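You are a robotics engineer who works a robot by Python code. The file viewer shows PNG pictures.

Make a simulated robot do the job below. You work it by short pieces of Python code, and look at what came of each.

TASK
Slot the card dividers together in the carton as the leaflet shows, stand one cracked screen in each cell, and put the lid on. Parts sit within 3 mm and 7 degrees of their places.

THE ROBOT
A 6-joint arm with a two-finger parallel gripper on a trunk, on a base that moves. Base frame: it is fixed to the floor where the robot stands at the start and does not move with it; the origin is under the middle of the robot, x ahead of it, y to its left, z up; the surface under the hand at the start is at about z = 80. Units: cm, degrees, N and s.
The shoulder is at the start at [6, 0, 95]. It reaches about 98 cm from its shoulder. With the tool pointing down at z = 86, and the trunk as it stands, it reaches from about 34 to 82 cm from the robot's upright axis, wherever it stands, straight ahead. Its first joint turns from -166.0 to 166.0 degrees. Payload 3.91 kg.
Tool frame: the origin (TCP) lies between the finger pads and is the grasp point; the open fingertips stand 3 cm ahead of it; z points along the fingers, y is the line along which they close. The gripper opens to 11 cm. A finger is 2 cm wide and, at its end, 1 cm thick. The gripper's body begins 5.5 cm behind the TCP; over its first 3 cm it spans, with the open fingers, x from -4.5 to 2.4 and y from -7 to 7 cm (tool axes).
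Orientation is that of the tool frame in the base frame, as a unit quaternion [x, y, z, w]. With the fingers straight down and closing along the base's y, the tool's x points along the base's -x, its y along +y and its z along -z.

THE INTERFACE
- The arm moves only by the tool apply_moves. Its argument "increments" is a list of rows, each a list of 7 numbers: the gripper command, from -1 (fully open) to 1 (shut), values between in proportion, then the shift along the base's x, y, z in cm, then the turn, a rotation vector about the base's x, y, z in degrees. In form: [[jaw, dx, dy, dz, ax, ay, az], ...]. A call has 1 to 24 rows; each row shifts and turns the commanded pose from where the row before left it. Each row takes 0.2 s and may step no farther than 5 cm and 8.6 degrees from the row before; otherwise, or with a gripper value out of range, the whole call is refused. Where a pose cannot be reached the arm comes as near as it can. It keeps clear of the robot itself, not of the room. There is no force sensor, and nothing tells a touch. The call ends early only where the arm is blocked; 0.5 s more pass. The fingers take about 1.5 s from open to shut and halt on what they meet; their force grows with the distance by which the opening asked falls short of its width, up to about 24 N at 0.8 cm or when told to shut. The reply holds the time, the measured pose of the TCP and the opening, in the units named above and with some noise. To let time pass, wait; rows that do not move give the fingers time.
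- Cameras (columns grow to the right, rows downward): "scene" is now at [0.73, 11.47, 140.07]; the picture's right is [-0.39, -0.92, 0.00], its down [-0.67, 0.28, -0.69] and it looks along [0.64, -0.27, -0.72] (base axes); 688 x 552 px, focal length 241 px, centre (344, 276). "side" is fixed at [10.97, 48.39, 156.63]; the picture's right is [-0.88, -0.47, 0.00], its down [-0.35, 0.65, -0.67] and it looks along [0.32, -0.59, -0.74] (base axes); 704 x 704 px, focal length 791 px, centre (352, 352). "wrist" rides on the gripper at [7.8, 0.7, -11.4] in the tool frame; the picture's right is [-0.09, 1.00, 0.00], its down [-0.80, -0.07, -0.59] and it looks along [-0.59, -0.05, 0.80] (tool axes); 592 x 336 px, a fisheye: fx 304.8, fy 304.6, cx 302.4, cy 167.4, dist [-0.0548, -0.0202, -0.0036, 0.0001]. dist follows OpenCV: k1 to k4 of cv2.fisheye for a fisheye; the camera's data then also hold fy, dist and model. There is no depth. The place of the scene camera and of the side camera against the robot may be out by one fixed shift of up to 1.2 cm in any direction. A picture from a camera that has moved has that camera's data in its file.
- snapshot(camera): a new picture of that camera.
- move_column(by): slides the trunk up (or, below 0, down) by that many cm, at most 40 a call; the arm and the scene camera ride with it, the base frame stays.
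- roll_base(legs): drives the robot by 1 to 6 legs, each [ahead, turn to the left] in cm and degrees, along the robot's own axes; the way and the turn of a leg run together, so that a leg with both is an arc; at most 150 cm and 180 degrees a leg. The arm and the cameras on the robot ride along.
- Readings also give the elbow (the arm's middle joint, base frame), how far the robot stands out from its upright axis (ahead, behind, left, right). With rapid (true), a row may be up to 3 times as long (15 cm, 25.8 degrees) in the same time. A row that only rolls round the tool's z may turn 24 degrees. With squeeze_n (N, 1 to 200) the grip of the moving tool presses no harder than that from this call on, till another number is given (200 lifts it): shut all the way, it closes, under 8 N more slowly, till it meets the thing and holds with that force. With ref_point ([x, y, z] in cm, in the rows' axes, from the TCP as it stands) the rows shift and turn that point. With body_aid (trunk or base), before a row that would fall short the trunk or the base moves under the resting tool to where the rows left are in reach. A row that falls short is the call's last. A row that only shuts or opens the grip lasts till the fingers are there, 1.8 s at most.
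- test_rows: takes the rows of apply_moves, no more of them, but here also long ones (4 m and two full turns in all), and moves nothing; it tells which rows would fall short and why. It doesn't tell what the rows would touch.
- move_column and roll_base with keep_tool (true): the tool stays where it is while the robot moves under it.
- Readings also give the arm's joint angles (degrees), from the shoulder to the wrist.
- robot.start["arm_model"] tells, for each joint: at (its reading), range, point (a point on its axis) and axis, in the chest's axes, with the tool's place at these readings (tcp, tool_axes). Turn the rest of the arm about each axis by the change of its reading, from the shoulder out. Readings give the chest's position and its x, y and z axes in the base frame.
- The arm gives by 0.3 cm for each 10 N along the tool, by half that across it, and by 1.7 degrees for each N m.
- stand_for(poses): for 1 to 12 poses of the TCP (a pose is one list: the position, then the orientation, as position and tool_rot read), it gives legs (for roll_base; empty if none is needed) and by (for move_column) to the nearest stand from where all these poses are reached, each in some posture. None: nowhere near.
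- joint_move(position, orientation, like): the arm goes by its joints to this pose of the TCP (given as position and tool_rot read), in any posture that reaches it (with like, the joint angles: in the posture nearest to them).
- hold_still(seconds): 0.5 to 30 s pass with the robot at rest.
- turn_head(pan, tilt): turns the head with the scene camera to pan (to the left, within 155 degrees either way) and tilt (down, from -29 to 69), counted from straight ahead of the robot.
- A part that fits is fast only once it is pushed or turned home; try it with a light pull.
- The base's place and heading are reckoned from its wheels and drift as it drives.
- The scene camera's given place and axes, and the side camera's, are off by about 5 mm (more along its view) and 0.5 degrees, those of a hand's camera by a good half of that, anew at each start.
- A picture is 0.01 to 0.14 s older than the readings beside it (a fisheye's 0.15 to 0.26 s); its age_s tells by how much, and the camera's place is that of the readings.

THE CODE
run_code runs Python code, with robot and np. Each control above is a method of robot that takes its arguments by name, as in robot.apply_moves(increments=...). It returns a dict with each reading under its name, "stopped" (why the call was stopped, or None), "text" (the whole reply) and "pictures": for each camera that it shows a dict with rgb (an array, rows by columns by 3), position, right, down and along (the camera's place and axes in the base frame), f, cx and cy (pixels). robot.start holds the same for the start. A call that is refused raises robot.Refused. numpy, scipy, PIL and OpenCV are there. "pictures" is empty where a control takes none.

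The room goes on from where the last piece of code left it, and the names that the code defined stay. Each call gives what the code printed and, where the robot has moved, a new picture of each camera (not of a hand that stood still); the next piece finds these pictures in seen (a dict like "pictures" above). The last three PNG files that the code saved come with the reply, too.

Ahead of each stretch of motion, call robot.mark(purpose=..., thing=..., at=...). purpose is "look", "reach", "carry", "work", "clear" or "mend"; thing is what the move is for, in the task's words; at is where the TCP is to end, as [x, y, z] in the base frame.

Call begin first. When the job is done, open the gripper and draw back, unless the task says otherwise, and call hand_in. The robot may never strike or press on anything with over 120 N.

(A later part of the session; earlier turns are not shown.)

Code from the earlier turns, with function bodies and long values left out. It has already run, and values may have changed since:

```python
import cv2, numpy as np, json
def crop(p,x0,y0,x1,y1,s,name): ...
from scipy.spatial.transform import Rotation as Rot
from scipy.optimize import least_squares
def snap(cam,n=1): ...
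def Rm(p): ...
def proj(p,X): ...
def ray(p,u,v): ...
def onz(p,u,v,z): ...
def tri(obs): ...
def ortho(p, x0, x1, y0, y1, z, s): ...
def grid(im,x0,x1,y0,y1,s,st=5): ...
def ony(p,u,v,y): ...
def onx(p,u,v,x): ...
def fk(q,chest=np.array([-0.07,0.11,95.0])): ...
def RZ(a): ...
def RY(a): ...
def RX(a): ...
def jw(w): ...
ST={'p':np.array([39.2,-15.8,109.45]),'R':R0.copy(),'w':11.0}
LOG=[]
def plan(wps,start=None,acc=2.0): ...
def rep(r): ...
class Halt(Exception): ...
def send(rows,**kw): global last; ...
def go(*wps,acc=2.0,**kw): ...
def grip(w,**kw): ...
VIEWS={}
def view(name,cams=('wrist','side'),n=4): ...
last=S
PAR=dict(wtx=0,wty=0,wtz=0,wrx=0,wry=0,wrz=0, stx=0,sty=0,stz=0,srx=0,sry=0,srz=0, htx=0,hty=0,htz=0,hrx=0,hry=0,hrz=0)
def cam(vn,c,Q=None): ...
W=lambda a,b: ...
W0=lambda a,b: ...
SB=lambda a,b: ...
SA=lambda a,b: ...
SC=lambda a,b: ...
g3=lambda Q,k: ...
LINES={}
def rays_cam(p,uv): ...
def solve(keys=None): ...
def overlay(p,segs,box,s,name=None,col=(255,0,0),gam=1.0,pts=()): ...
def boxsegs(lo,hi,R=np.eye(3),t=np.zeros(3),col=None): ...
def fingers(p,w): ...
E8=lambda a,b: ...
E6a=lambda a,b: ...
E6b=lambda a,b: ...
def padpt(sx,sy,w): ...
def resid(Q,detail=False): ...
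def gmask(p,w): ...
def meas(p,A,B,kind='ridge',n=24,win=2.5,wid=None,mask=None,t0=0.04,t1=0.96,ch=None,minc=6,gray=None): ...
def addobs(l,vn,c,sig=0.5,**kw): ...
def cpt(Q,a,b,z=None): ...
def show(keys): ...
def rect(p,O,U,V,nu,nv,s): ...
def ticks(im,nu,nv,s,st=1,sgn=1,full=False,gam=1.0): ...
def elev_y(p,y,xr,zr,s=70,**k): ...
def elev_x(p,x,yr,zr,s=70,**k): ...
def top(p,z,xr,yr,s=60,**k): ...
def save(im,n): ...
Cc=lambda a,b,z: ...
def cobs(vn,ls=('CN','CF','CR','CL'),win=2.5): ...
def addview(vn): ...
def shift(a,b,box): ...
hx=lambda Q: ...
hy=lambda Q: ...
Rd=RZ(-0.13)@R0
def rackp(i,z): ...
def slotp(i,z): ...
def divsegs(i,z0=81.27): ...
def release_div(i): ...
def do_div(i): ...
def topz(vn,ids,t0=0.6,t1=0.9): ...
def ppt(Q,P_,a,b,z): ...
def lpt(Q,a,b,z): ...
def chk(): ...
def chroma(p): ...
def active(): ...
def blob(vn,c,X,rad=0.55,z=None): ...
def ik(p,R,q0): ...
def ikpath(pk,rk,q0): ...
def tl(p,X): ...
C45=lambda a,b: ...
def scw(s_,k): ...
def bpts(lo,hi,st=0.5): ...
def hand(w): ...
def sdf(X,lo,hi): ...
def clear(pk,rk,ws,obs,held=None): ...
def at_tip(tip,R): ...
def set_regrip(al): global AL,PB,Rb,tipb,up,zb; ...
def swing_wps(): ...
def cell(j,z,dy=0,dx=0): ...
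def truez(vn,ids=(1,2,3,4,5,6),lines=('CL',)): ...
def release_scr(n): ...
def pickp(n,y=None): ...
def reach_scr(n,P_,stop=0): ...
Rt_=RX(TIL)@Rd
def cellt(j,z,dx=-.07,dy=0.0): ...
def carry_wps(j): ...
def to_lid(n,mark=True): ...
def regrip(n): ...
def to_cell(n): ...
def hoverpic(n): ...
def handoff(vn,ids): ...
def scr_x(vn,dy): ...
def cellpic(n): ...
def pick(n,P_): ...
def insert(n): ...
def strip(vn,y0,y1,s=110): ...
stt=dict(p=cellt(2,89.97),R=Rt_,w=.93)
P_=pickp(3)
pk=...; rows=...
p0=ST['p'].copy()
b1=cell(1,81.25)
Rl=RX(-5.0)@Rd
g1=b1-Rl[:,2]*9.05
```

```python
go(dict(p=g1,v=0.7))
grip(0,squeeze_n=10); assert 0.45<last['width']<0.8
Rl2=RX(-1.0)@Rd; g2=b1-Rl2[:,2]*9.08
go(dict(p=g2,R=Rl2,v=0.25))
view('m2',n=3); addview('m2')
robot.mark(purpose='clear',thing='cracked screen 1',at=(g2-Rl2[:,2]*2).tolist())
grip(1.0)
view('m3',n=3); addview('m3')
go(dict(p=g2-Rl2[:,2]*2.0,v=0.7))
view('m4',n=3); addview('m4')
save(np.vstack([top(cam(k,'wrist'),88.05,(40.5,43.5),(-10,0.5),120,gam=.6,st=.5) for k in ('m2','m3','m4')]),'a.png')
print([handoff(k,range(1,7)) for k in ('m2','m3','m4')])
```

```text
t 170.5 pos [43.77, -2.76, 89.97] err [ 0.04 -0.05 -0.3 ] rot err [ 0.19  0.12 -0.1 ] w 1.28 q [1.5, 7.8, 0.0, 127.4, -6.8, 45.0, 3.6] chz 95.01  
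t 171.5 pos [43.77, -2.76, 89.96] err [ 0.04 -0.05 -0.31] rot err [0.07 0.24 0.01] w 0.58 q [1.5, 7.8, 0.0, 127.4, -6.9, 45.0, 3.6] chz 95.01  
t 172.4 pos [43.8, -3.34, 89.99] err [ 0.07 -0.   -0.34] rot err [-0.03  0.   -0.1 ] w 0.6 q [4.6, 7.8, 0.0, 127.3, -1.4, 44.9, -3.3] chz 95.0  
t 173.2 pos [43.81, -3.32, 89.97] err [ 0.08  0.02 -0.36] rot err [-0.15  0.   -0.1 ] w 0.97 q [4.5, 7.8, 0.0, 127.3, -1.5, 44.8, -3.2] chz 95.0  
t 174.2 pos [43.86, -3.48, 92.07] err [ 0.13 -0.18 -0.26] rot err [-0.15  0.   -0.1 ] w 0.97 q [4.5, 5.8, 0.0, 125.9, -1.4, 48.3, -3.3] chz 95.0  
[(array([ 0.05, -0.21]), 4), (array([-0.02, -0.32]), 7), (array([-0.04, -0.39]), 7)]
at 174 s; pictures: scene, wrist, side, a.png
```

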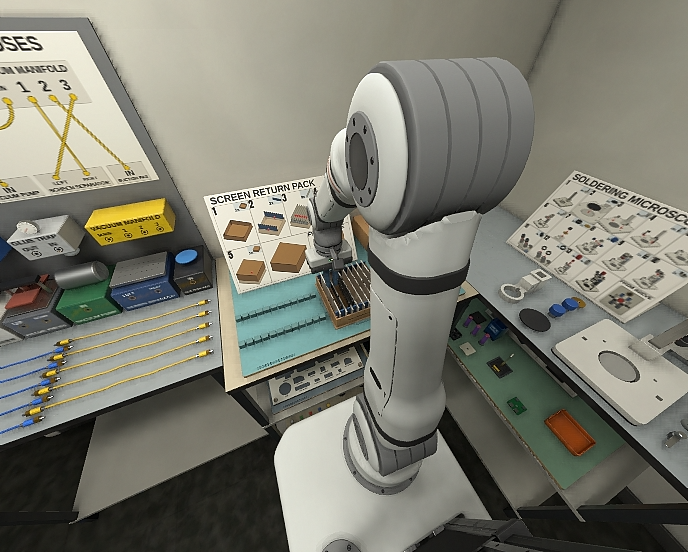

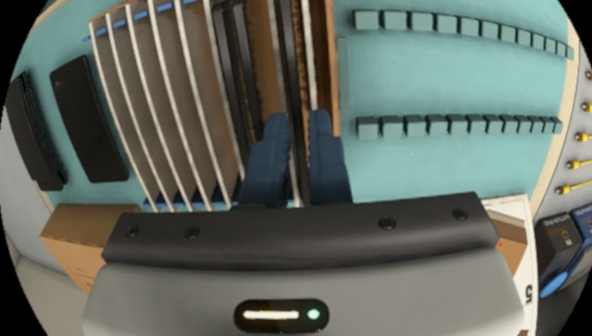

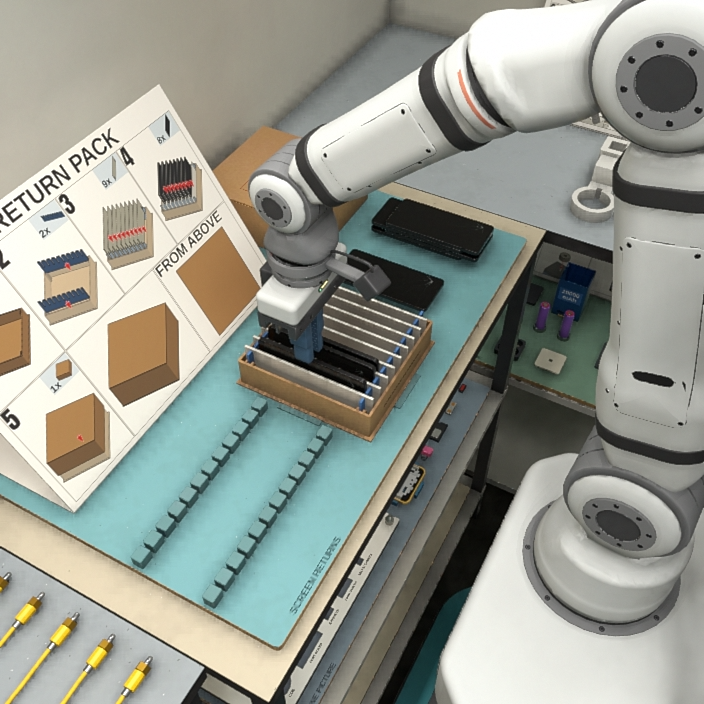

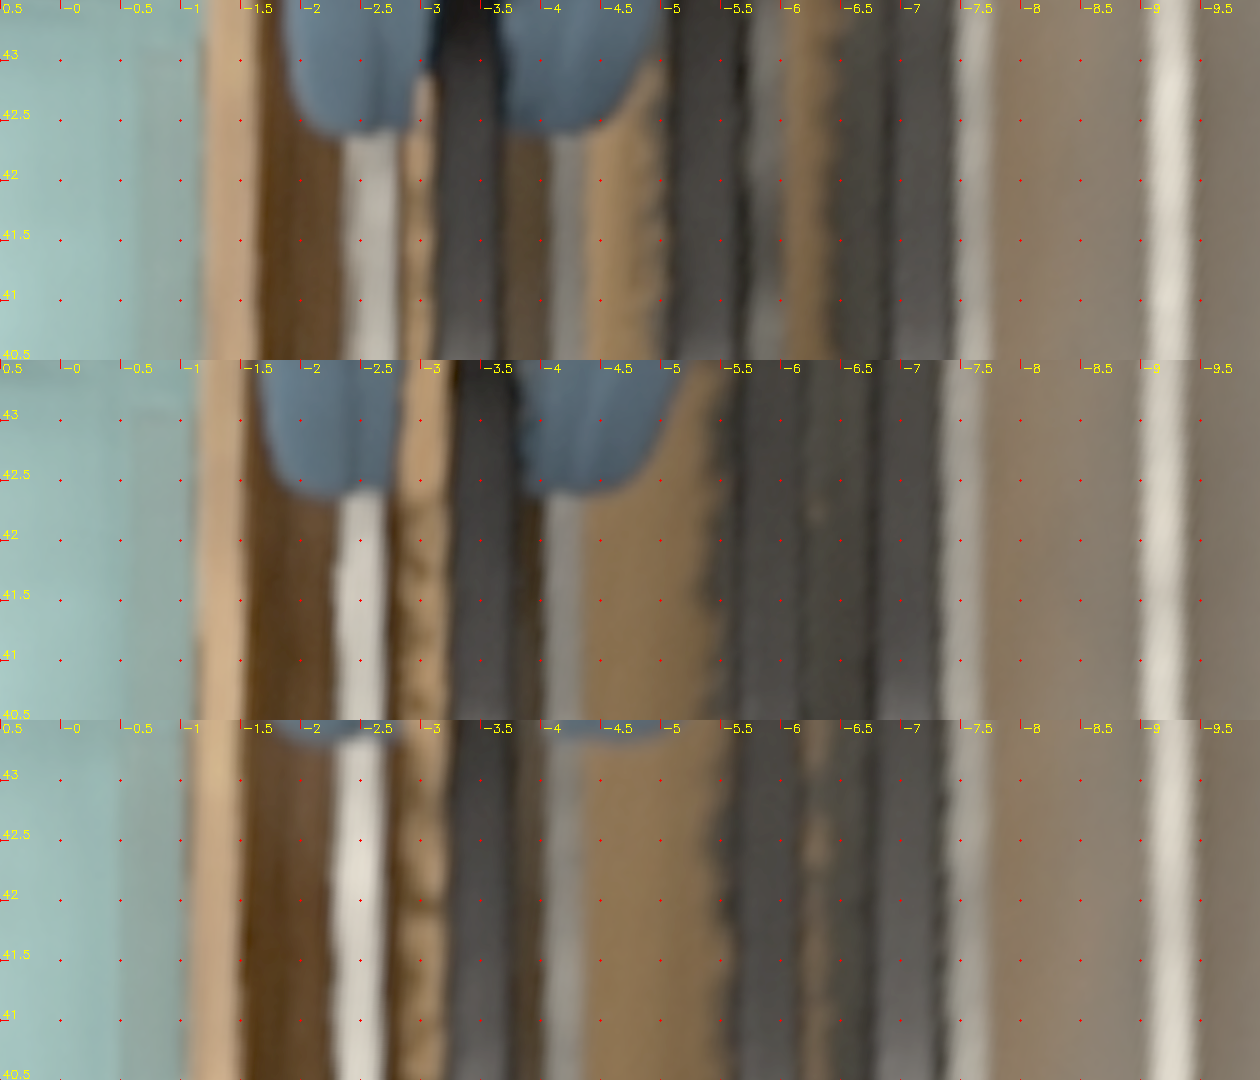

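```python
for st_,r in LOG[-75:]:
    e=np.array(r['position'])-st_['p']; er=np.degrees(Rot.from_matrix(Rot.from_quat(r['tool_rot']).as_matrix()@st_['R'].T).as_rotvec())
    print(r['time'],st_['p'].round(1),'w%.1f'%st_['w'],e,er,r['robot x, y, heading'],r['chest position'])
```

```text
3, -0.08, -0.2] [-0.05, 0.03, 95.0]
41.7 [43.7  4.6 88.4] w0.0 [ 0.02  0.05 -0.1 ] [-0.23  0.11  0.02] [-0.03, -0.08, -0.2] [-0.05, 0.03, 95.0]
45.4 [ 43.7 -15.2  88.4] w0.0 [-0.04  0.15  0.3 ] [-0.11  0.11  0.02] [-0.03, -0.08, -0.2] [-0.11, 0.04, 95.03]
46.3 [ 43.7 -15.2  88.4] w0.8 [ 0.04  0.08 -0.12] [0.   0.23 0.02] [-0.03, -0.08, -0.2] [-0.05, 0.03, 95.0]
48.7 [43.7  6.6 88.4] w0.8 [-0.08 -0.02  0.02] [-0.11  0.    0.02] [-0.03, -0.08, -0.2] [-0.04, 0.03, 95.01]
49.2 [43.7  6.6 88.4] w0.0 [-0.08 -0.03  0.  ] [-0.11  0.11  0.02] [-0.03, -0.08, -0.2] [-0.05, 0.03, 95.0]
53.1 [ 43.7 -13.4  88.4] w0.0 [0.06 0.05 0.04] [-0.11  0.11  0.02] [-0.03, -0.08, -0.2] [-0.09, 0.04, 95.02]
53.7 [ 43.7 -13.4  88.4] w0.8 [-0.07  0.02 -0.08] [-0.11  0.11  0.02] [-0.03, -0.08, -0.2] [-0.06, 0.03, 95.0]
56.2 [43.7  8.7 88.4] w0.8 [0.09 0.23 0.06] [-0.11  0.11  0.02] [-0.03, -0.08, -0.2] [-0.05, 0.03, 95.0]
57.0 [43.7  8.7 88.4] w0.0 [0.07 0.01 0.01] [-0.11  0.11  0.02] [-0.03, -0.08, -0.2] [-0.06, 0.02, 95.01]
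60.8 [ 43.7 -11.6  88.4] w0.0 [-0.04  0.11  0.31] [-0.11  0.23  0.02] [-0.03, -0.08, -0.2] [-0.1, 0.04, 95.03]
61.7 [ 43.7 -11.6  88.4] w0.8 [-0.08  0.1  -0.03] [0.   0.23 0.02] [-0.03, -0.08, -0.2] [-0.05, 0.03, 95.0]
64.4 [43.7 10.7 88.4] w0.8 [ 0.04 -0.06 -0.09] [0.   0.23 0.02] [-0.03, -0.08, -0.2] [-0.06, 0.03, 95.01]
64.9 [43.7 10.7 88.4] w0.0 [ 0.07 -0.05 -0.11] [0.   0.23 0.02] [-0.03, -0.08, -0.2] [-0.05, 0.03, 95.0]
68.6 [43.7 -9.8 88.4] w0.0 [0.08 0.01 0.18] [0.   0.34 0.02] [-0.03, -0.08, -0.2] [-0.09, 0.04, 95.02]
69.3 [43.7 -9.8 88.4] w0.8 [ 0.03 -0.   -0.23] [0.   0.34 0.02] [-0.03, -0.08, -0.2] [-0.05, 0.03, 95.0]
72.1 [43.8 12.8 88.4] w0.8 [-0.07  0.09 -0.03] [ 0.11 -0.    0.02] [-0.03, -0.08, -0.2] [-0.07, 0.03, 95.01]
72.6 [43.8 12.8 88.4] w0.0 [-0.06  0.09 -0.04] [ 0.11 -0.    0.02] [-0.03, -0.08, -0.2] [-0.05, 0.03, 95.01]
76.3 [43.7 -8.  88.4] w0.0 [ 0.01 -0.02  0.2 ] [ 0.11 -0.    0.02] [-0.03, -0.08, -0.2] [-0.1, 0.04, 95.03]
77.1 [43.7 -8.  88.4] w0.8 [-0.03  0.07 -0.01] [ 0.11 -0.    0.02] [-0.03, -0.08, -0.2] [-0.05, 0.03, 95.0]
79.8 [43.8 14.8 88.4] w0.8 [-0.09  0.18 -0.05] [ 0.11 -0.    0.02] [-0.03, -0.08, -0.2] [-0.06, 0.03, 95.01]
80.3 [43.8 14.8 88.4] w0.0 [-0.07  0.19 -0.09] [ 0.11 -0.    0.02] [-0.03, -0.08, -0.2] [-0.05, 0.03, 95.0]
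84.0 [43.7 -6.2 88.4] w0.0 [0.04 0.1  0.26] [0.11 0.11 0.02] [-0.03, -0.08, -0.2] [-0.11, 0.04, 95.03]
84.8 [43.7 -6.2 88.4] w0.8 [-0.    0.16  0.  ] [0.11 0.11 0.02] [-0.03, -0.08, -0.2] [-0.06, 0.03, 95.0]
87.4 [43.8 16.9 88.4] w0.8 [-0.02 -0.01  0.11] [0.11 0.11 0.02] [-0.03, -0.08, -0.2] [-0.06, 0.03, 95.01]
88.0 [43.8 16.9 88.4] w0.0 [-0.01 -0.03  0.06] [ 0.11 -0.    0.02] [-0.03, -0.08, -0.2] [-0.05, 0.03, 95.01]
91.7 [43.7 -4.4 88.4] w0.0 [-0.08  0.02  0.26] [0.11 0.11 0.02] [-0.03, -0.08, -0.2] [-0.09, 0.04, 95.02]
92.3 [43.7 -4.4 88.4] w0.8 [ 0.07  0.1  -0.04] [0.11 0.11 0.02] [-0.03, -0.08, -0.2] [-0.06, 0.03, 94.99]
95.0 [43.8 18.9 88.4] w0.8 [-0.03  0.01  0.03] [0.11 0.11 0.02] [-0.03, -0.08, -0.2] [-0.06, 0.04, 95.01]
95.5 [43.8 18.9 88.4] w0.0 [-0.03 -0.01  0.02] [0.   0.11 0.02] [-0.03, -0.08, -0.2] [-0.05, 0.03, 95.01]
99.2 [43.7 -2.6 88.4] w0.0 [-0.1   0.03  0.2 ] [0.   0.23 0.02] [-0.03, -0.08, -0.2] [-0.07, 0.03, 95.02]
99.9 [43.7 -2.6 88.4] w0.8 [-0.12 -0.   -0.02] [0.   0.23 0.02] [-0.03, -0.08, -0.2] [-0.06, 0.03, 95.0]
102.5 [ 42.3 -26.   87.8] w7.8 [-0.03  0.06  0.13] [0.   0.23 0.02] [-0.03, -0.08, -0.2] [-0.07, 0.04, 95.01]
103.4 [ 42.3 -26.   86.5] w7.8 [ 0.12  0.01 -0.03] [0.   0.23 0.02] [-0.03, -0.08, -0.2] [-0.06, 0.03, 95.0]
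104.4 [ 42.3 -26.   86.5] w0.0 [ 0.14  0.   -0.06] [0.   0.23 0.02] [-0.03, -0.08, -0.2] [-0.05, 0.03, 95.01]
105.4 [ 42.3 -26.   88.3] w0.0 [-0.1   0.02  0.03] [0.   0.34 0.02] [-0.03, -0.08, -0.2] [-0.03, 0.03, 95.0]
106.4 [ 42.3 -26.   86.5] w0.0 [-0.2   0.08  0.03] [-0.11 -0.11  0.13] [-0.03, -0.08, -0.2] [-0.06, 0.03, 95.01]
106.9 [ 42.3 -26.   86.5] w7.4 [-0.18  0.08  0.  ] [0.   0.   0.13] [-0.03, -0.08, -0.2] [-0.05, 0.03, 95.01]
107.5 [ 42.3 -26.   86.8] w7.4 [-0.07  0.02 -0.08] [-0.11  0.    0.13] [-0.03, -0.08, -0.2] [-0.05, 0.03, 95.0]
108.5 [ 42.3 -26.   86.8] w0.0 [-0.05  0.01 -0.07] [-0.11  0.    0.13] [-0.03, -0.08, -0.2] [-0.06, 0.03, 95.0]
109.3 [ 42.3 -26.   88.6] w0.0 [-0.19  0.07  0.11] [-0.11 -0.11  0.13] [-0.03, -0.08, -0.2] [-0.07, 0.04, 95.01]
112.7 [ 57.8 -32.   92.2] w0.0 [-0.13  0.09 -0.01] [-0.08 -0.08  0.16] [-0.03, -0.08, -0.2] [-0.04, 0.02, 95.0]
113.4 [ 57.8 -32.   91.4] w0.0 [-0.15  0.06  0.11] [-0.08 -0.08  0.32] [-0.03, -0.08, -0.2] [-0.05, 0.03, 95.01]
114.1 [ 57.8 -32.   91.4] w7.7 [0.06 0.   0.01] [-0.08 -0.08  0.08] [-0.03, -0.08, -0.2] [-0.04, 0.03, 95.0]
117.3 [ 52.6 -32.   89.8] w3.5 [-0.07  0.    0.04] [-0.3  -0.1  -0.27] [-0.03, -0.08, -0.2] [-0.05, 0.03, 95.0]
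119.1 [ 52.6 -32.   89.8] w0.0 [-0.12  0.02  0.02] [-0.19  0.01 -0.27] [-0.03, -0.08, -0.2] [-0.05, 0.03, 95.01]
123.3 [43.7 -3.5 96. ] w0.0 [0.07 0.2  0.06] [-0.11 -0.34  0.02] [-0.03, -0.08, -0.2] [-0.05, 0.03, 95.01]
124.8 [43.7 -3.5 90. ] w0.0 [-0.05 -0.01 -0.06] [-0.   -0.34  0.02] [-0.03, -0.08, -0.2] [-0.05, 0.03, 95.01]
125.6 [43.7 -3.5 90. ] w0.9 [ 0.07 -0.05  0.02] [0.   0.11 0.02] [-0.03, -0.08, -0.2] [-0.05, 0.03, 95.0]
128.4 [ 44.4 -26.   86.2] w7.8 [-0.12  0.15 -0.13] [-0.   -0.11  0.02] [-0.03, -0.08, -0.2] [-0.05, 0.04, 95.01]
129.6 [ 44.4 -26.   86.2] w0.0 [-0.12  0.12 -0.17] [-0.   -0.11  0.02] [-0.03, -0.08, -0.2] [-0.05, 0.03, 95.0]
130.6 [ 44.4 -26.   88.2] w0.0 [ 0.07  0.1  -0.02] [-0.   -0.11  0.02] [-0.03, -0.08, -0.2] [-0.05, 0.03, 95.0]
134.5 [ 57.8 -31.6  91.5] w0.0 [ 0.13 -0.08 -0.06] [-0.24  0.08 -0.  ] [-0.03, -0.08, -0.2] [-0.05, 0.03, 95.01]
135.1 [ 57.8 -31.6  91.5] w7.7 [ 0.09 -0.05 -0.1 ] [-0.24  0.08 -0.  ] [-0.03, -0.08, -0.2] [-0.05, 0.03, 95.0]
138.4 [ 52.6 -31.6  89.6] w3.5 [ 0.02  0.12 -0.13] [-0.3  -0.14 -0.27] [-0.03, -0.08, -0.2] [-0.06, 0.04, 95.01]
140.1 [ 52.6 -31.6  89.6] w0.0 [ 0.05  0.1  -0.16] [-0.18 -0.14 -0.16] [-0.03, -0.08, -0.2] [-0.05, 0.03, 95.01]
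144.5 [43.7 -5.6 96. ] w0.0 [ 0.09  0.01 -0.13] [ 0.15 -0.12  0.01] [-0.03, -0.08, -0.2] [-0.05, 0.03, 95.0]
146.4 [43.4 -5.6 90. ] w0.0 [ 0.01 -0.03  0.04] [ 0.15 -0.23  0.01] [-0.03, -0.08, -0.2] [-0.07, 0.03, 95.02]
147.2 [43.4 -5.6 90. ] w0.9 [ 0.17 -0.14 -0.19] [ 0.15 -0.23  0.01] [-0.03, -0.08, -0.2] [-0.05, 0.03, 95.0]
150.0 [ 42.2 -26.   85.6] w7.8 [ 0.1   0.04 -0.15] [0.23 0.11 0.02] [-0.03, -0.08, -0.2] [-0.05, 0.03, 95.01]
151.0 [ 42.2 -26.   85.6] w0.0 [ 0.13  0.05 -0.11] [0.23 0.11 0.02] [-0.03, -0.08, -0.2] [-0.05, 0.03, 95.0]
154.9 [ 57.8 -31.6  91.5] w0.0 [ 0.14 -0.04 -0.09] [0.   0.   0.16] [-0.03, -0.08, -0.2] [-0.03, 0.03, 95.01]
155.7 [ 57.8 -31.6  91.5] w7.7 [ 0.12 -0.06 -0.1 ] [-0.   -0.16  0.16] [-0.03, -0.08, -0.2] [-0.05, 0.03, 95.01]
159.0 [ 52.6 -31.6  89.6] w3.5 [ 0.11 -0.1  -0.18] [-0.05 -0.14  0.17] [-0.03, -0.08, -0.2] [-0.05, 0.02, 95.0]
160.8 [ 52.6 -31.6  89.6] w0.0 [ 0.15 -0.05 -0.19] [ 0.05 -0.14 -0.17] [-0.03, -0.08, -0.2] [-0.05, 0.03, 95.01]
165.2 [43.6 -7.4 96. ] w0.0 [ 0.12 -0.09 -0.24] [ 0.38 -0.23 -0.22] [-0.03, -0.08, -0.2] [-0.05, 0.03, 95.0]
167.1 [43.8 -7.4 90. ] w0.0 [0.17 0.04 0.02] [ 0.26 -0.23 -0.1 ] [-0.03, -0.08, -0.2] [-0.1, 0.04, 95.03]
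167.7 [43.8 -7.4 90. ] w0.9 [-0.02  0.04 -0.28] [ 0.26 -0.23 -0.1 ] [-0.03, -0.08, -0.2] [-0.06, 0.03, 94.99]
169.7 [43.7 -2.6 91.6] w1.3 [ 0.18 -0.02 -0.2 ] [ 0.19  0.12 -0.1 ] [-0.03, -0.08, -0.2] [-0.05, 0.03, 95.0]
170.5 [43.7 -2.7 90.3] w1.3 [ 0.04 -0.05 -0.3 ] [ 0.19  0.12 -0.1 ] [-0.03, -0.08, -0.2] [-0.04, 0.03, 95.01]
171.5 [43.7 -2.7 90.3] w0.0 [ 0.04 -0.05 -0.31] [0.07 0.24 0.01] [-0.03, -0.08, -0.2] [-0.05, 0.03, 95.01]
172.4 [43.7 -3.3 90.3] w0.0 [ 0.07 -0.   -0.34] [-0.03  0.   -0.1 ] [-0.03, -0.08, -0.2] [-0.05, 0.02, 95.0]
173.2 [43.7 -3.3 90.3] w1.0 [ 0.08  0.02 -0.36] [-0.15  0.   -0.1 ] [-0.03, -0.08, -0.2] [-0.05, 0.03, 95.0]
174.2 [43.7 -3.3 92.3] w1.0 [ 0.13 -0.18 -0.26] [-0.15  0.   -0.1 ] [-0.03, -0.08, -0.2] [-0.06, 0.03, 95.0]
at 174 s; pictures: none, as the robot has not moved
```

```python
def resync(off):
    off=np.array(off,float); ST['p']=ST['p']+off; SYNC.append((len(LOG),off))
SYNC=[]
def drift(n=7,verbose=True):
    """mean reading error of the last free-air stops, net of re-basing done since"""
    E=[]
    for i in range(len(LOG)-1,-1,-1):
        st_,r=LOG[i]
        if r['chest position'][2]>95.015: continue
        E.append(np.array(r['position'])-st_['p']-sum([o for k,o in SYNC if k>i],np.zeros(3)))
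        if len(E)>=n: break
    w=0.85**np.arange(len(E)); m=(np.array(E)*w[:,None]).sum(0)/w.sum()
    if verbose: print('drift',m)
    return m
drift(); resync([0.09,-0.02,-0.31])
d0=np.array([43.72,-3.8,91.45])
robot.mark(purpose='mend',thing='cracked screen 2: leans, draw it upright',at=[43.72,-3.17,90.9])
go(dict(p=d0,R=Rd,w=2.8,v=0.6))
view('m5',n=4); addview('m5')
def handoff(vn,ids,win=3.5):
    p=cam(vn,'wrist'); mk=gmask(p,max(1.0,VIEWS[vn]['cmd']['w']))&gmask(p,VIEWS[vn]['rd']['width']); x=np.zeros(2)
    for it in range(2):
        q=dict(p); q['position']=p['position']+[0,x[0],x[1]]; O=[]
        for i in ids:
            A,B=Cc(-7,(i-5)*1.8+.02,86.6),Cc(7,(i-5)*1.8+.02,86.6)
            uv,_=meas(q,A,B,wid=[0,.3,0],win=win if it==0 else 2,mask=mk,minc=10)
            if len(uv)>3: O.append((A,B,rays_cam(p,uv)@Rm(p)))
        A,B=LINES['CL'](PAR); uv,_=meas(q,A,B,wid=[0,.3,0],win=2.5,mask=mk,ch=[1,0,0],t0=.15,t1=.85)
        if len(uv)>3: O.append((A,B,rays_cam(p,uv)@Rm(p)))
        def f(x): 
            c=p['position']+[0,x[0],x[1]]
            return np.r_[np.concatenate([r@(n/np.linalg.norm(n))*305/np.sqrt(len(r)) for A,B,r in O for n in [np.cross(A-c,B-c)]]),x[1]/0.4]
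        x=least_squares(f,x,loss='soft_l1').x
    return x,len(O)
def fixcam(vn,ids):
    o,k=handoff(vn,ids); PAR[vn+'_ty']+=o[0]; PAR[vn+'_tz']+=o[1]; print(vn,'off',o,k); return o
fixcam('m5',range(1,7))
save(top(cam('m5','wrist'),88.05,(38.5,44.5),(-10,0.5),120,gam=.6,st=.5),'a.png')
```

```text
drift [ 0.08 -0.05 -0.3 ]
t 175.1 pos [43.74, -3.82, 91.71] err [ 0.02 -0.02  0.26] rot err [ 0.11  0.11 -0.1 ] w 2.81 q [5.7, 6.3, 0.0, 126.3, 0.1, 47.5, -5.5] chz 95.0  
m5 off [0.07 0.07] 7
at 175 s; pictures: scene, wrist, side, a.png
```

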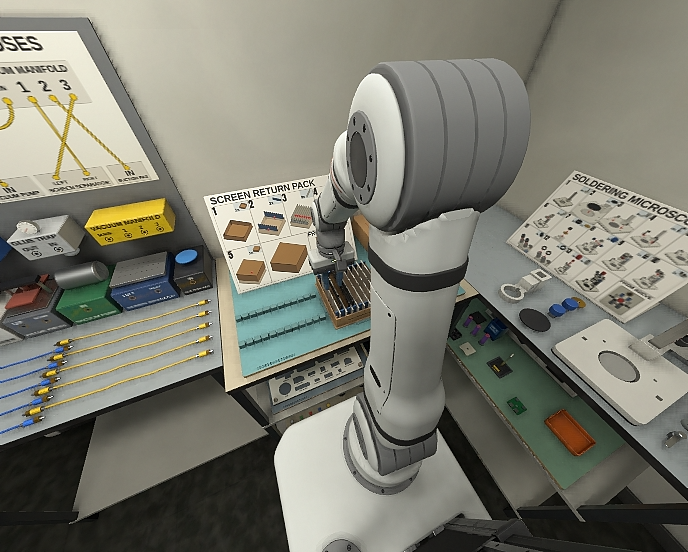

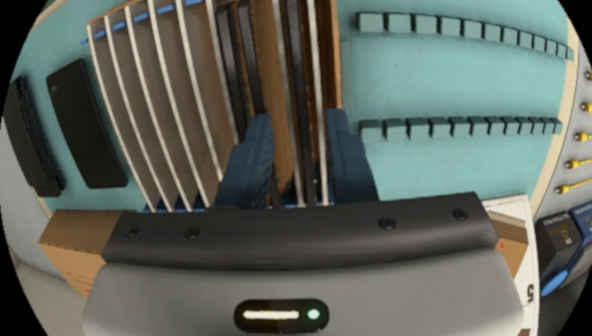

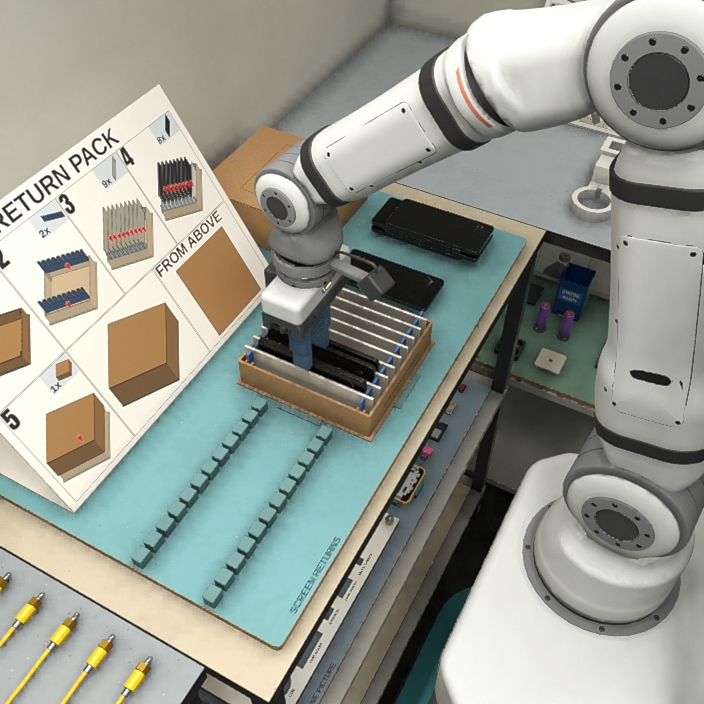

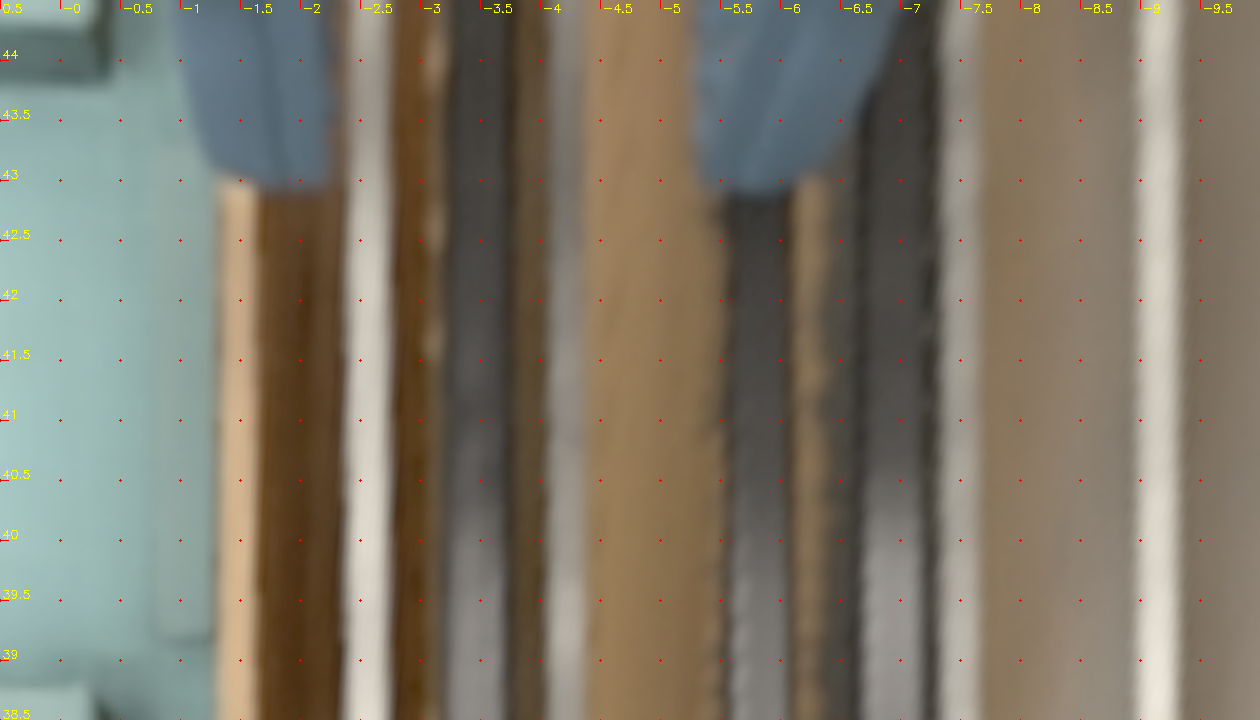

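```python
go(dict(p=[43.72,-3.83,90.82],v=0.4),dict(p=[43.72,-3.2,90.82],v=0.2))
view('m6',n=4); addview('m6'); fixcam('m6',range(1,7))
save(top(cam('m6','wrist'),88.05,(38.5,44.5),(-10,0.5),120,gam=.6,st=.5),'a.png')
```

```text
t 176.4 pos [43.57, -3.14, 91.14] err [-0.15  0.06  0.32] rot err [-0.11  0.11 -0.1 ] w 2.81 q [4.8, 6.8, 0.0, 126.7, -0.1, 46.6, -4.4] chz 95.01  
m6 off [-0.16  0.18] 7
at 176 s; pictures: scene, wrist, side, a.png
```

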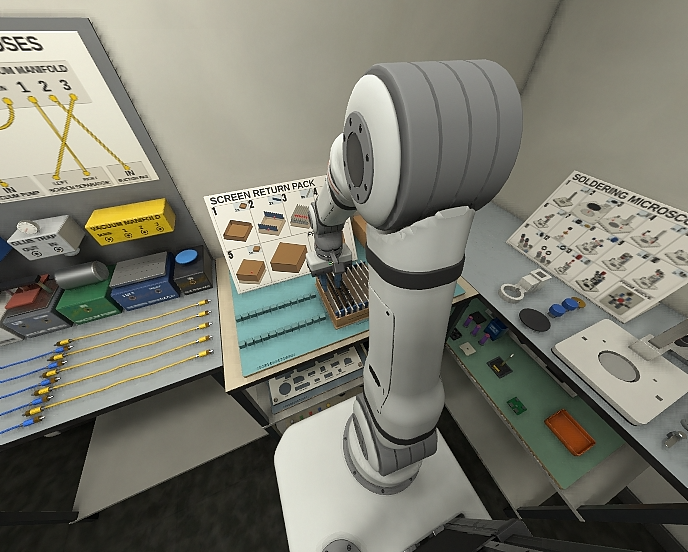

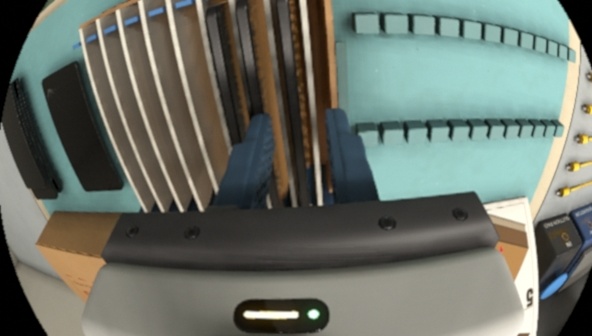

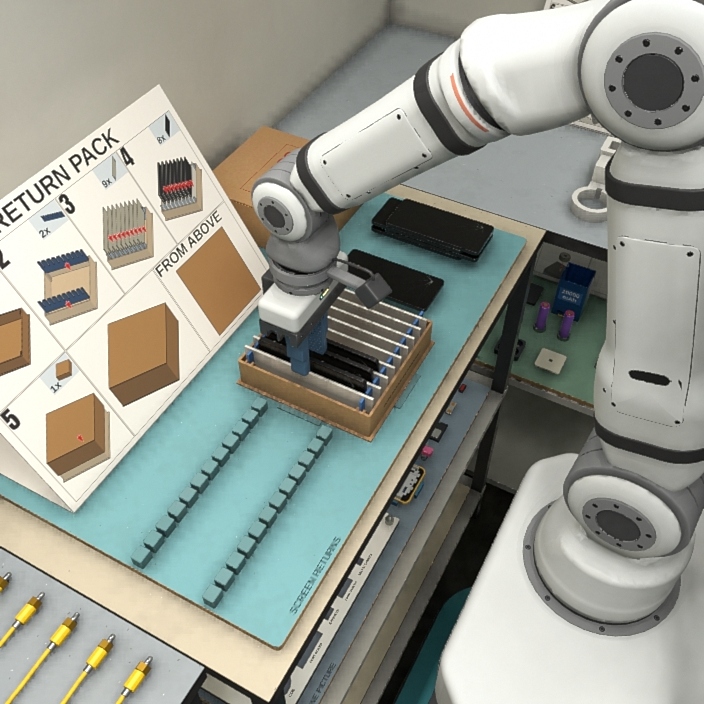

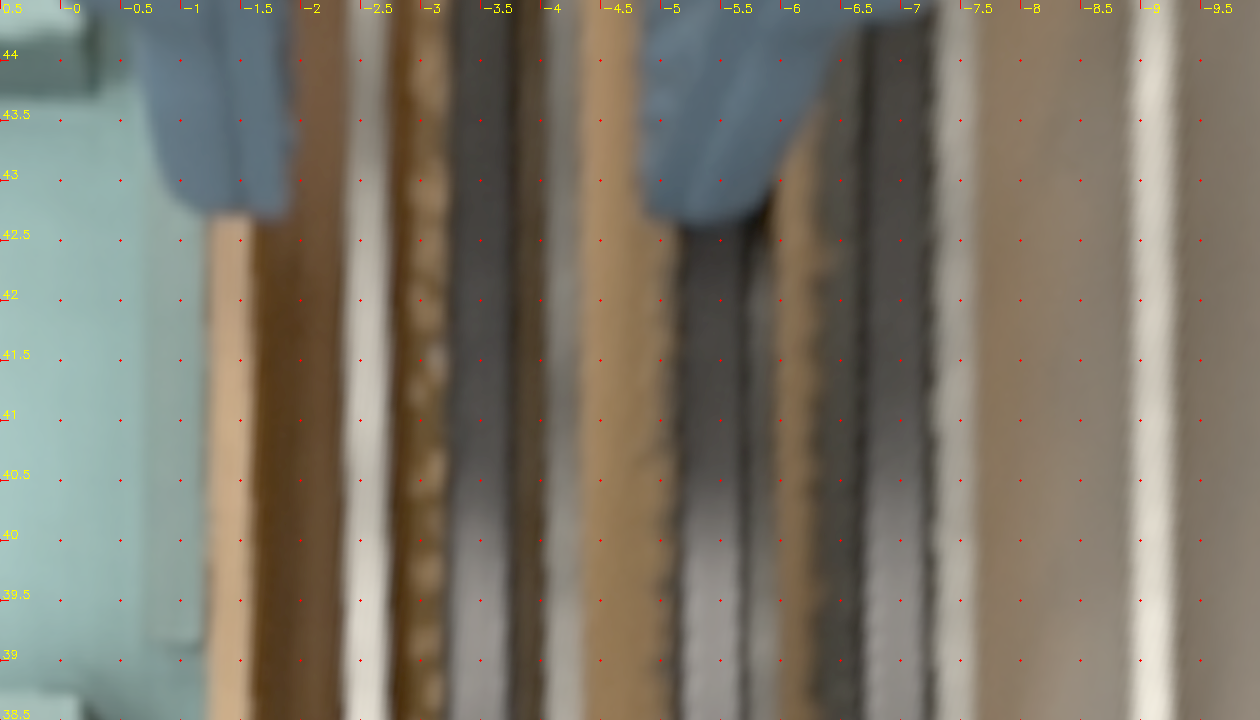

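```python
go(dict(p=[43.72,-3.0,90.82],v=0.2),dict(p=[43.72,-3.0,91.4],v=0.4,r=.1),dict(p=[43.72,-3.0,92.6],v=1.0))
view('m7',n=4); addview('m7'); fixcam('m7',range(1,7))
save(top(cam('m7','wrist'),88.05,(38.5,44.5),(-10,0.5),120,gam=.6,st=.5),'a.png')
```

```text
t 177.6 pos [43.73, -2.91, 92.71] err [0.01 0.09 0.11] rot err [ 0.    0.11 -0.1 ] w 2.81 q [4.6, 5.2, 0.0, 125.6, 0.1, 49.3, -4.4] chz 95.0  
m7 off [ 0.02 -0.17] 7
at 178 s; pictures: scene, wrist, side, a.png
```

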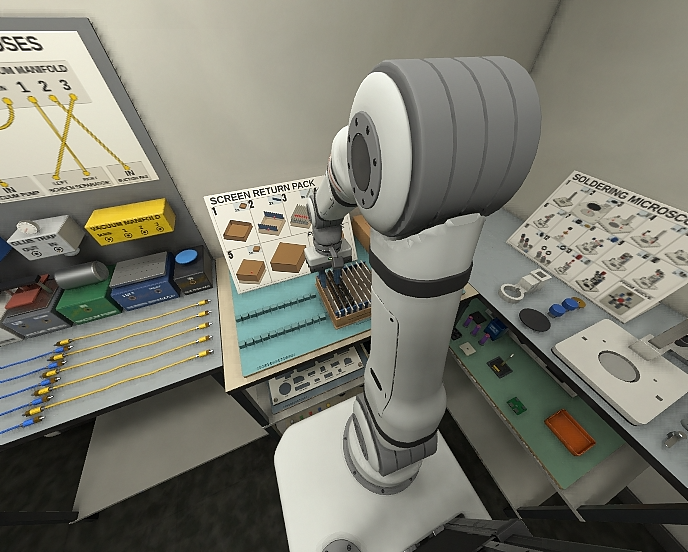

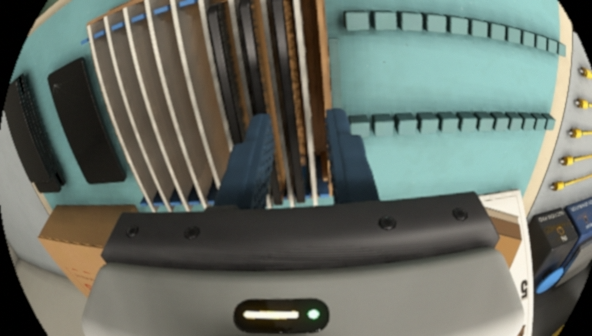

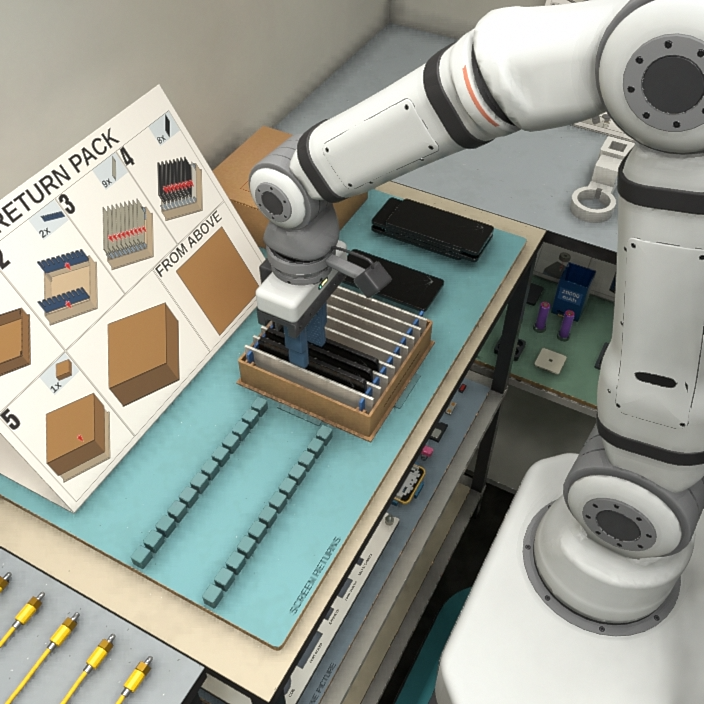

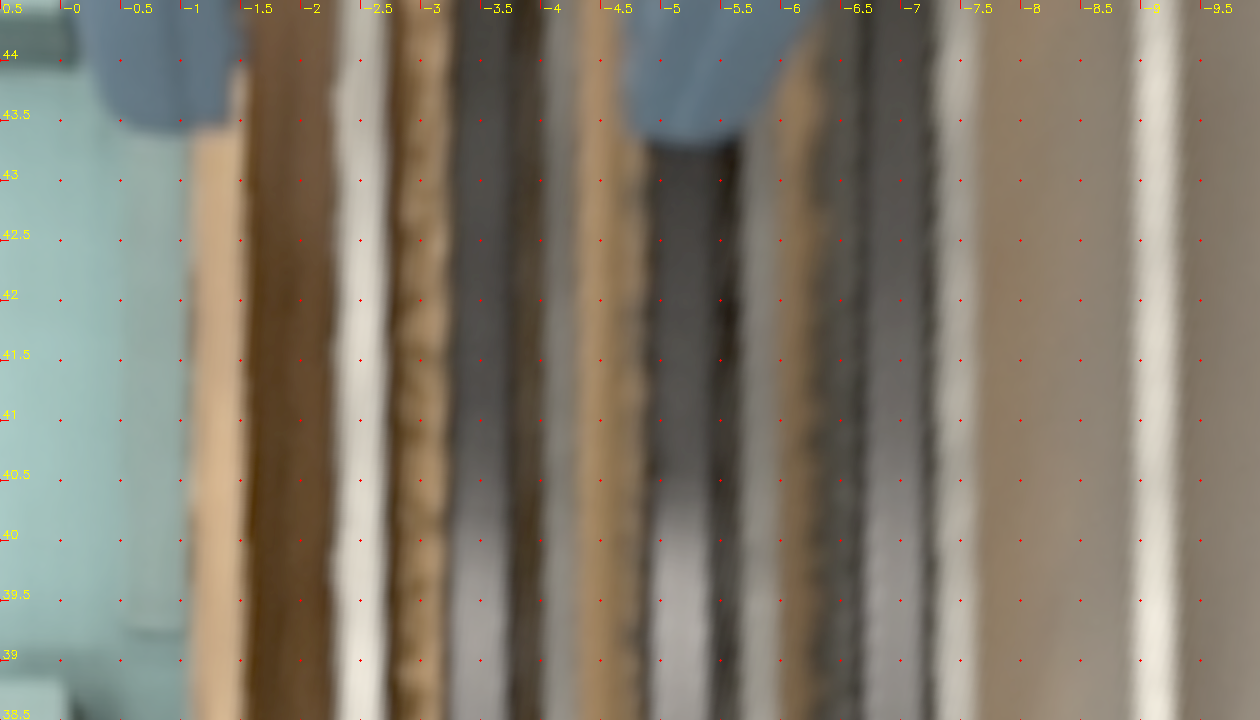

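```python
def reach_scr(n,P_,stop=0,out=True):
    robot.mark(purpose='reach',thing='cracked screen %d'%n,at=P_.tolist())
    p0=ST['p'].copy(); Rc=ST['R']; w=[]
    if out: w+=[dict(p=p0-Rc[:,2]*2.0,v=0.8,r=.2)]
    mid=np.array([p0[0]+(P_[0]-p0[0])*.25,p0[1]+(P_[1]-p0[1])*.25,93.6])
    w+=[dict(p=[p0[0],p0[1]-.1,93.7],v=2.0,r=1.2),dict(p=mid,r=1),dict(p=[P_[0],P_[1],93.2],R=Rd,w=7.8,r=2.0),dict(p=P_+[0,0,1.3],v=2.2,r=.1)]
    if not stop: w.append(dict(p=P_,v=0.9))
    go(*w)
def pick(n,P_,out=True):
    reach_scr(n,P_,out=out); view('s%da'%n,n=2); addview('s%da'%n)
    grip(0,squeeze_n=16); assert 6.5<last['width']<6.9
BOT={4:-0.04,5:-0.08,6:-0.12,7:-0.16,8:-0.2}
def insert(n):
    vn='s%dj'%n; ids=range(1,min(9,10-n)+1); o=fixcam(vn,ids); xc,det=scr_x(vn,0); xc=det[0][0]-7.2
    ex=xc-(43.68+(6.3-1.8*(n-1))*0.002); print('screen centre',round(xc,2),det,'ex',round(ex,2))
    assert abs(ex)<0.7 and abs(o[0])<0.3 and abs(o[1])<0.4 and det[0][1]<0.08 and abs(det[0][0]-det[1][0]-14.41)<0.35
    dx=-.07-ex; dy=-0.5*o[0]+BOT[n]; resync([0,0,0.8*(o[1]-0.05)])
    go(dict(p=cellt(n,95.7,dx,dy),v=0.5,r=.1),dict(p=cellt(n,95.0,dx,dy),v=0.7,r=.1),dict(p=cellt(n,91.6,dx,dy),v=1.5,r=.1),dict(p=cellt(n,89.9,dx,dy),v=0.6))
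    vn='s%dk'%n; view(vn,n=3); addview(vn); o=fixcam(vn,ids)
    assert o[1]<0.45
def allpic(vn,y0=-18,y1=-1,xr=(39.5,43.5),s=80): return top(cam(vn,'wrist'),88.05,xr,(y0,y1),s,gam=.6,st=1)
def cellpic(n):
    y=cell(n,0)[1]; return top(cam('s%dk'%n,'wrist'),88.05,(39,43.8),(y-3,min(y+7,-1.5)),120,gam=.6,st=.5)
pick(4,pickp(4)+[0,0,-0.05],out=False); to_lid(4); regrip(4); to_cell(4); insert(4)
save(cellpic(4),'a.png')
save(top(cam('s4a','wrist'),84.25,(34,53),(-44,-24),50,gam=.55),'b.png')
save(hoverpic(4)[70:720],'c.png')
```

```text
t 180.6 pos [44.51, -25.99, 84.85] err [ 0.09 -0.04 -0.05] rot err [ 0.23  0.11 -0.1 ] w 7.79 q [34.1, 22.7, 0.0, 115.3, 0.2, 42.3, -34.0] chz 95.0  
t 181.6 pos [44.51, -25.98, 84.83] err [ 0.09 -0.03 -0.06] rot err [-0.   -0.11 -0.1 ] w 6.68 q [34.1, 22.6, 0.0, 115.5, 0.3, 41.8, -34.1] chz 95.01  
t 185.6 pos [57.87, -31.61, 91.51] err [ 0.02 -0.01  0.01] rot err [-0.16  0.    0.24] w 6.68 q [31.3, 35.1, 0.0, 82.1, -0.2, 62.8, 58.7] chz 95.01  
t 186.3 pos [57.88, -31.61, 91.48] err [ 0.03 -0.01 -0.02] rot err [-0.16  0.    0.24] w 7.69 q [31.3, 35.1, 0.0, 82.1, -0.2, 62.7, 58.7] chz 95.0  
t 189.5 pos [52.51, -31.62, 89.66] err [-0.08 -0.02  0.05] rot err [-0.12 -0.31 -0.11] w 3.67 q [50.3, 34.4, 0.0, 127.2, 126.6, 72.3, -75.3] chz 95.01  
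t 191.5 pos [52.55, -31.62, 89.62] err [-0.04 -0.02  0.01] rot err [-0.07 -0.25 -0.17] w 0.56 q [50.3, 34.5, 0.0, 127.1, 126.6, 72.3, -75.3] chz 95.01  
t 195.8 pos [43.65, -9.13, 96.08] err [0.01 0.04 0.08] rot err [ 0.38 -0.12 -0.1 ] w 0.56 q [14.8, 3.7, 0.0, 121.3, 2.7, 55.4, -16.0] chz 95.01  
s4j off [0.2  0.03] 7
screen centre 43.73 [(50.93, 0.02, 12), (36.79, 0.1, 12)] ex 0.05
t 197.6 pos [43.63, -9.18, 90.17] err [0.03 0.13 0.27] rot err [-0.08 -0.12  0.01] w 0.56 q [14.7, 8.9, 0.0, 125.7, 2.4, 45.7, -16.2] chz 95.02  
s4k off [0.07 0.28] 7
at 198 s; pictures: scene, wrist, side, a.png, b.png, c.png
```

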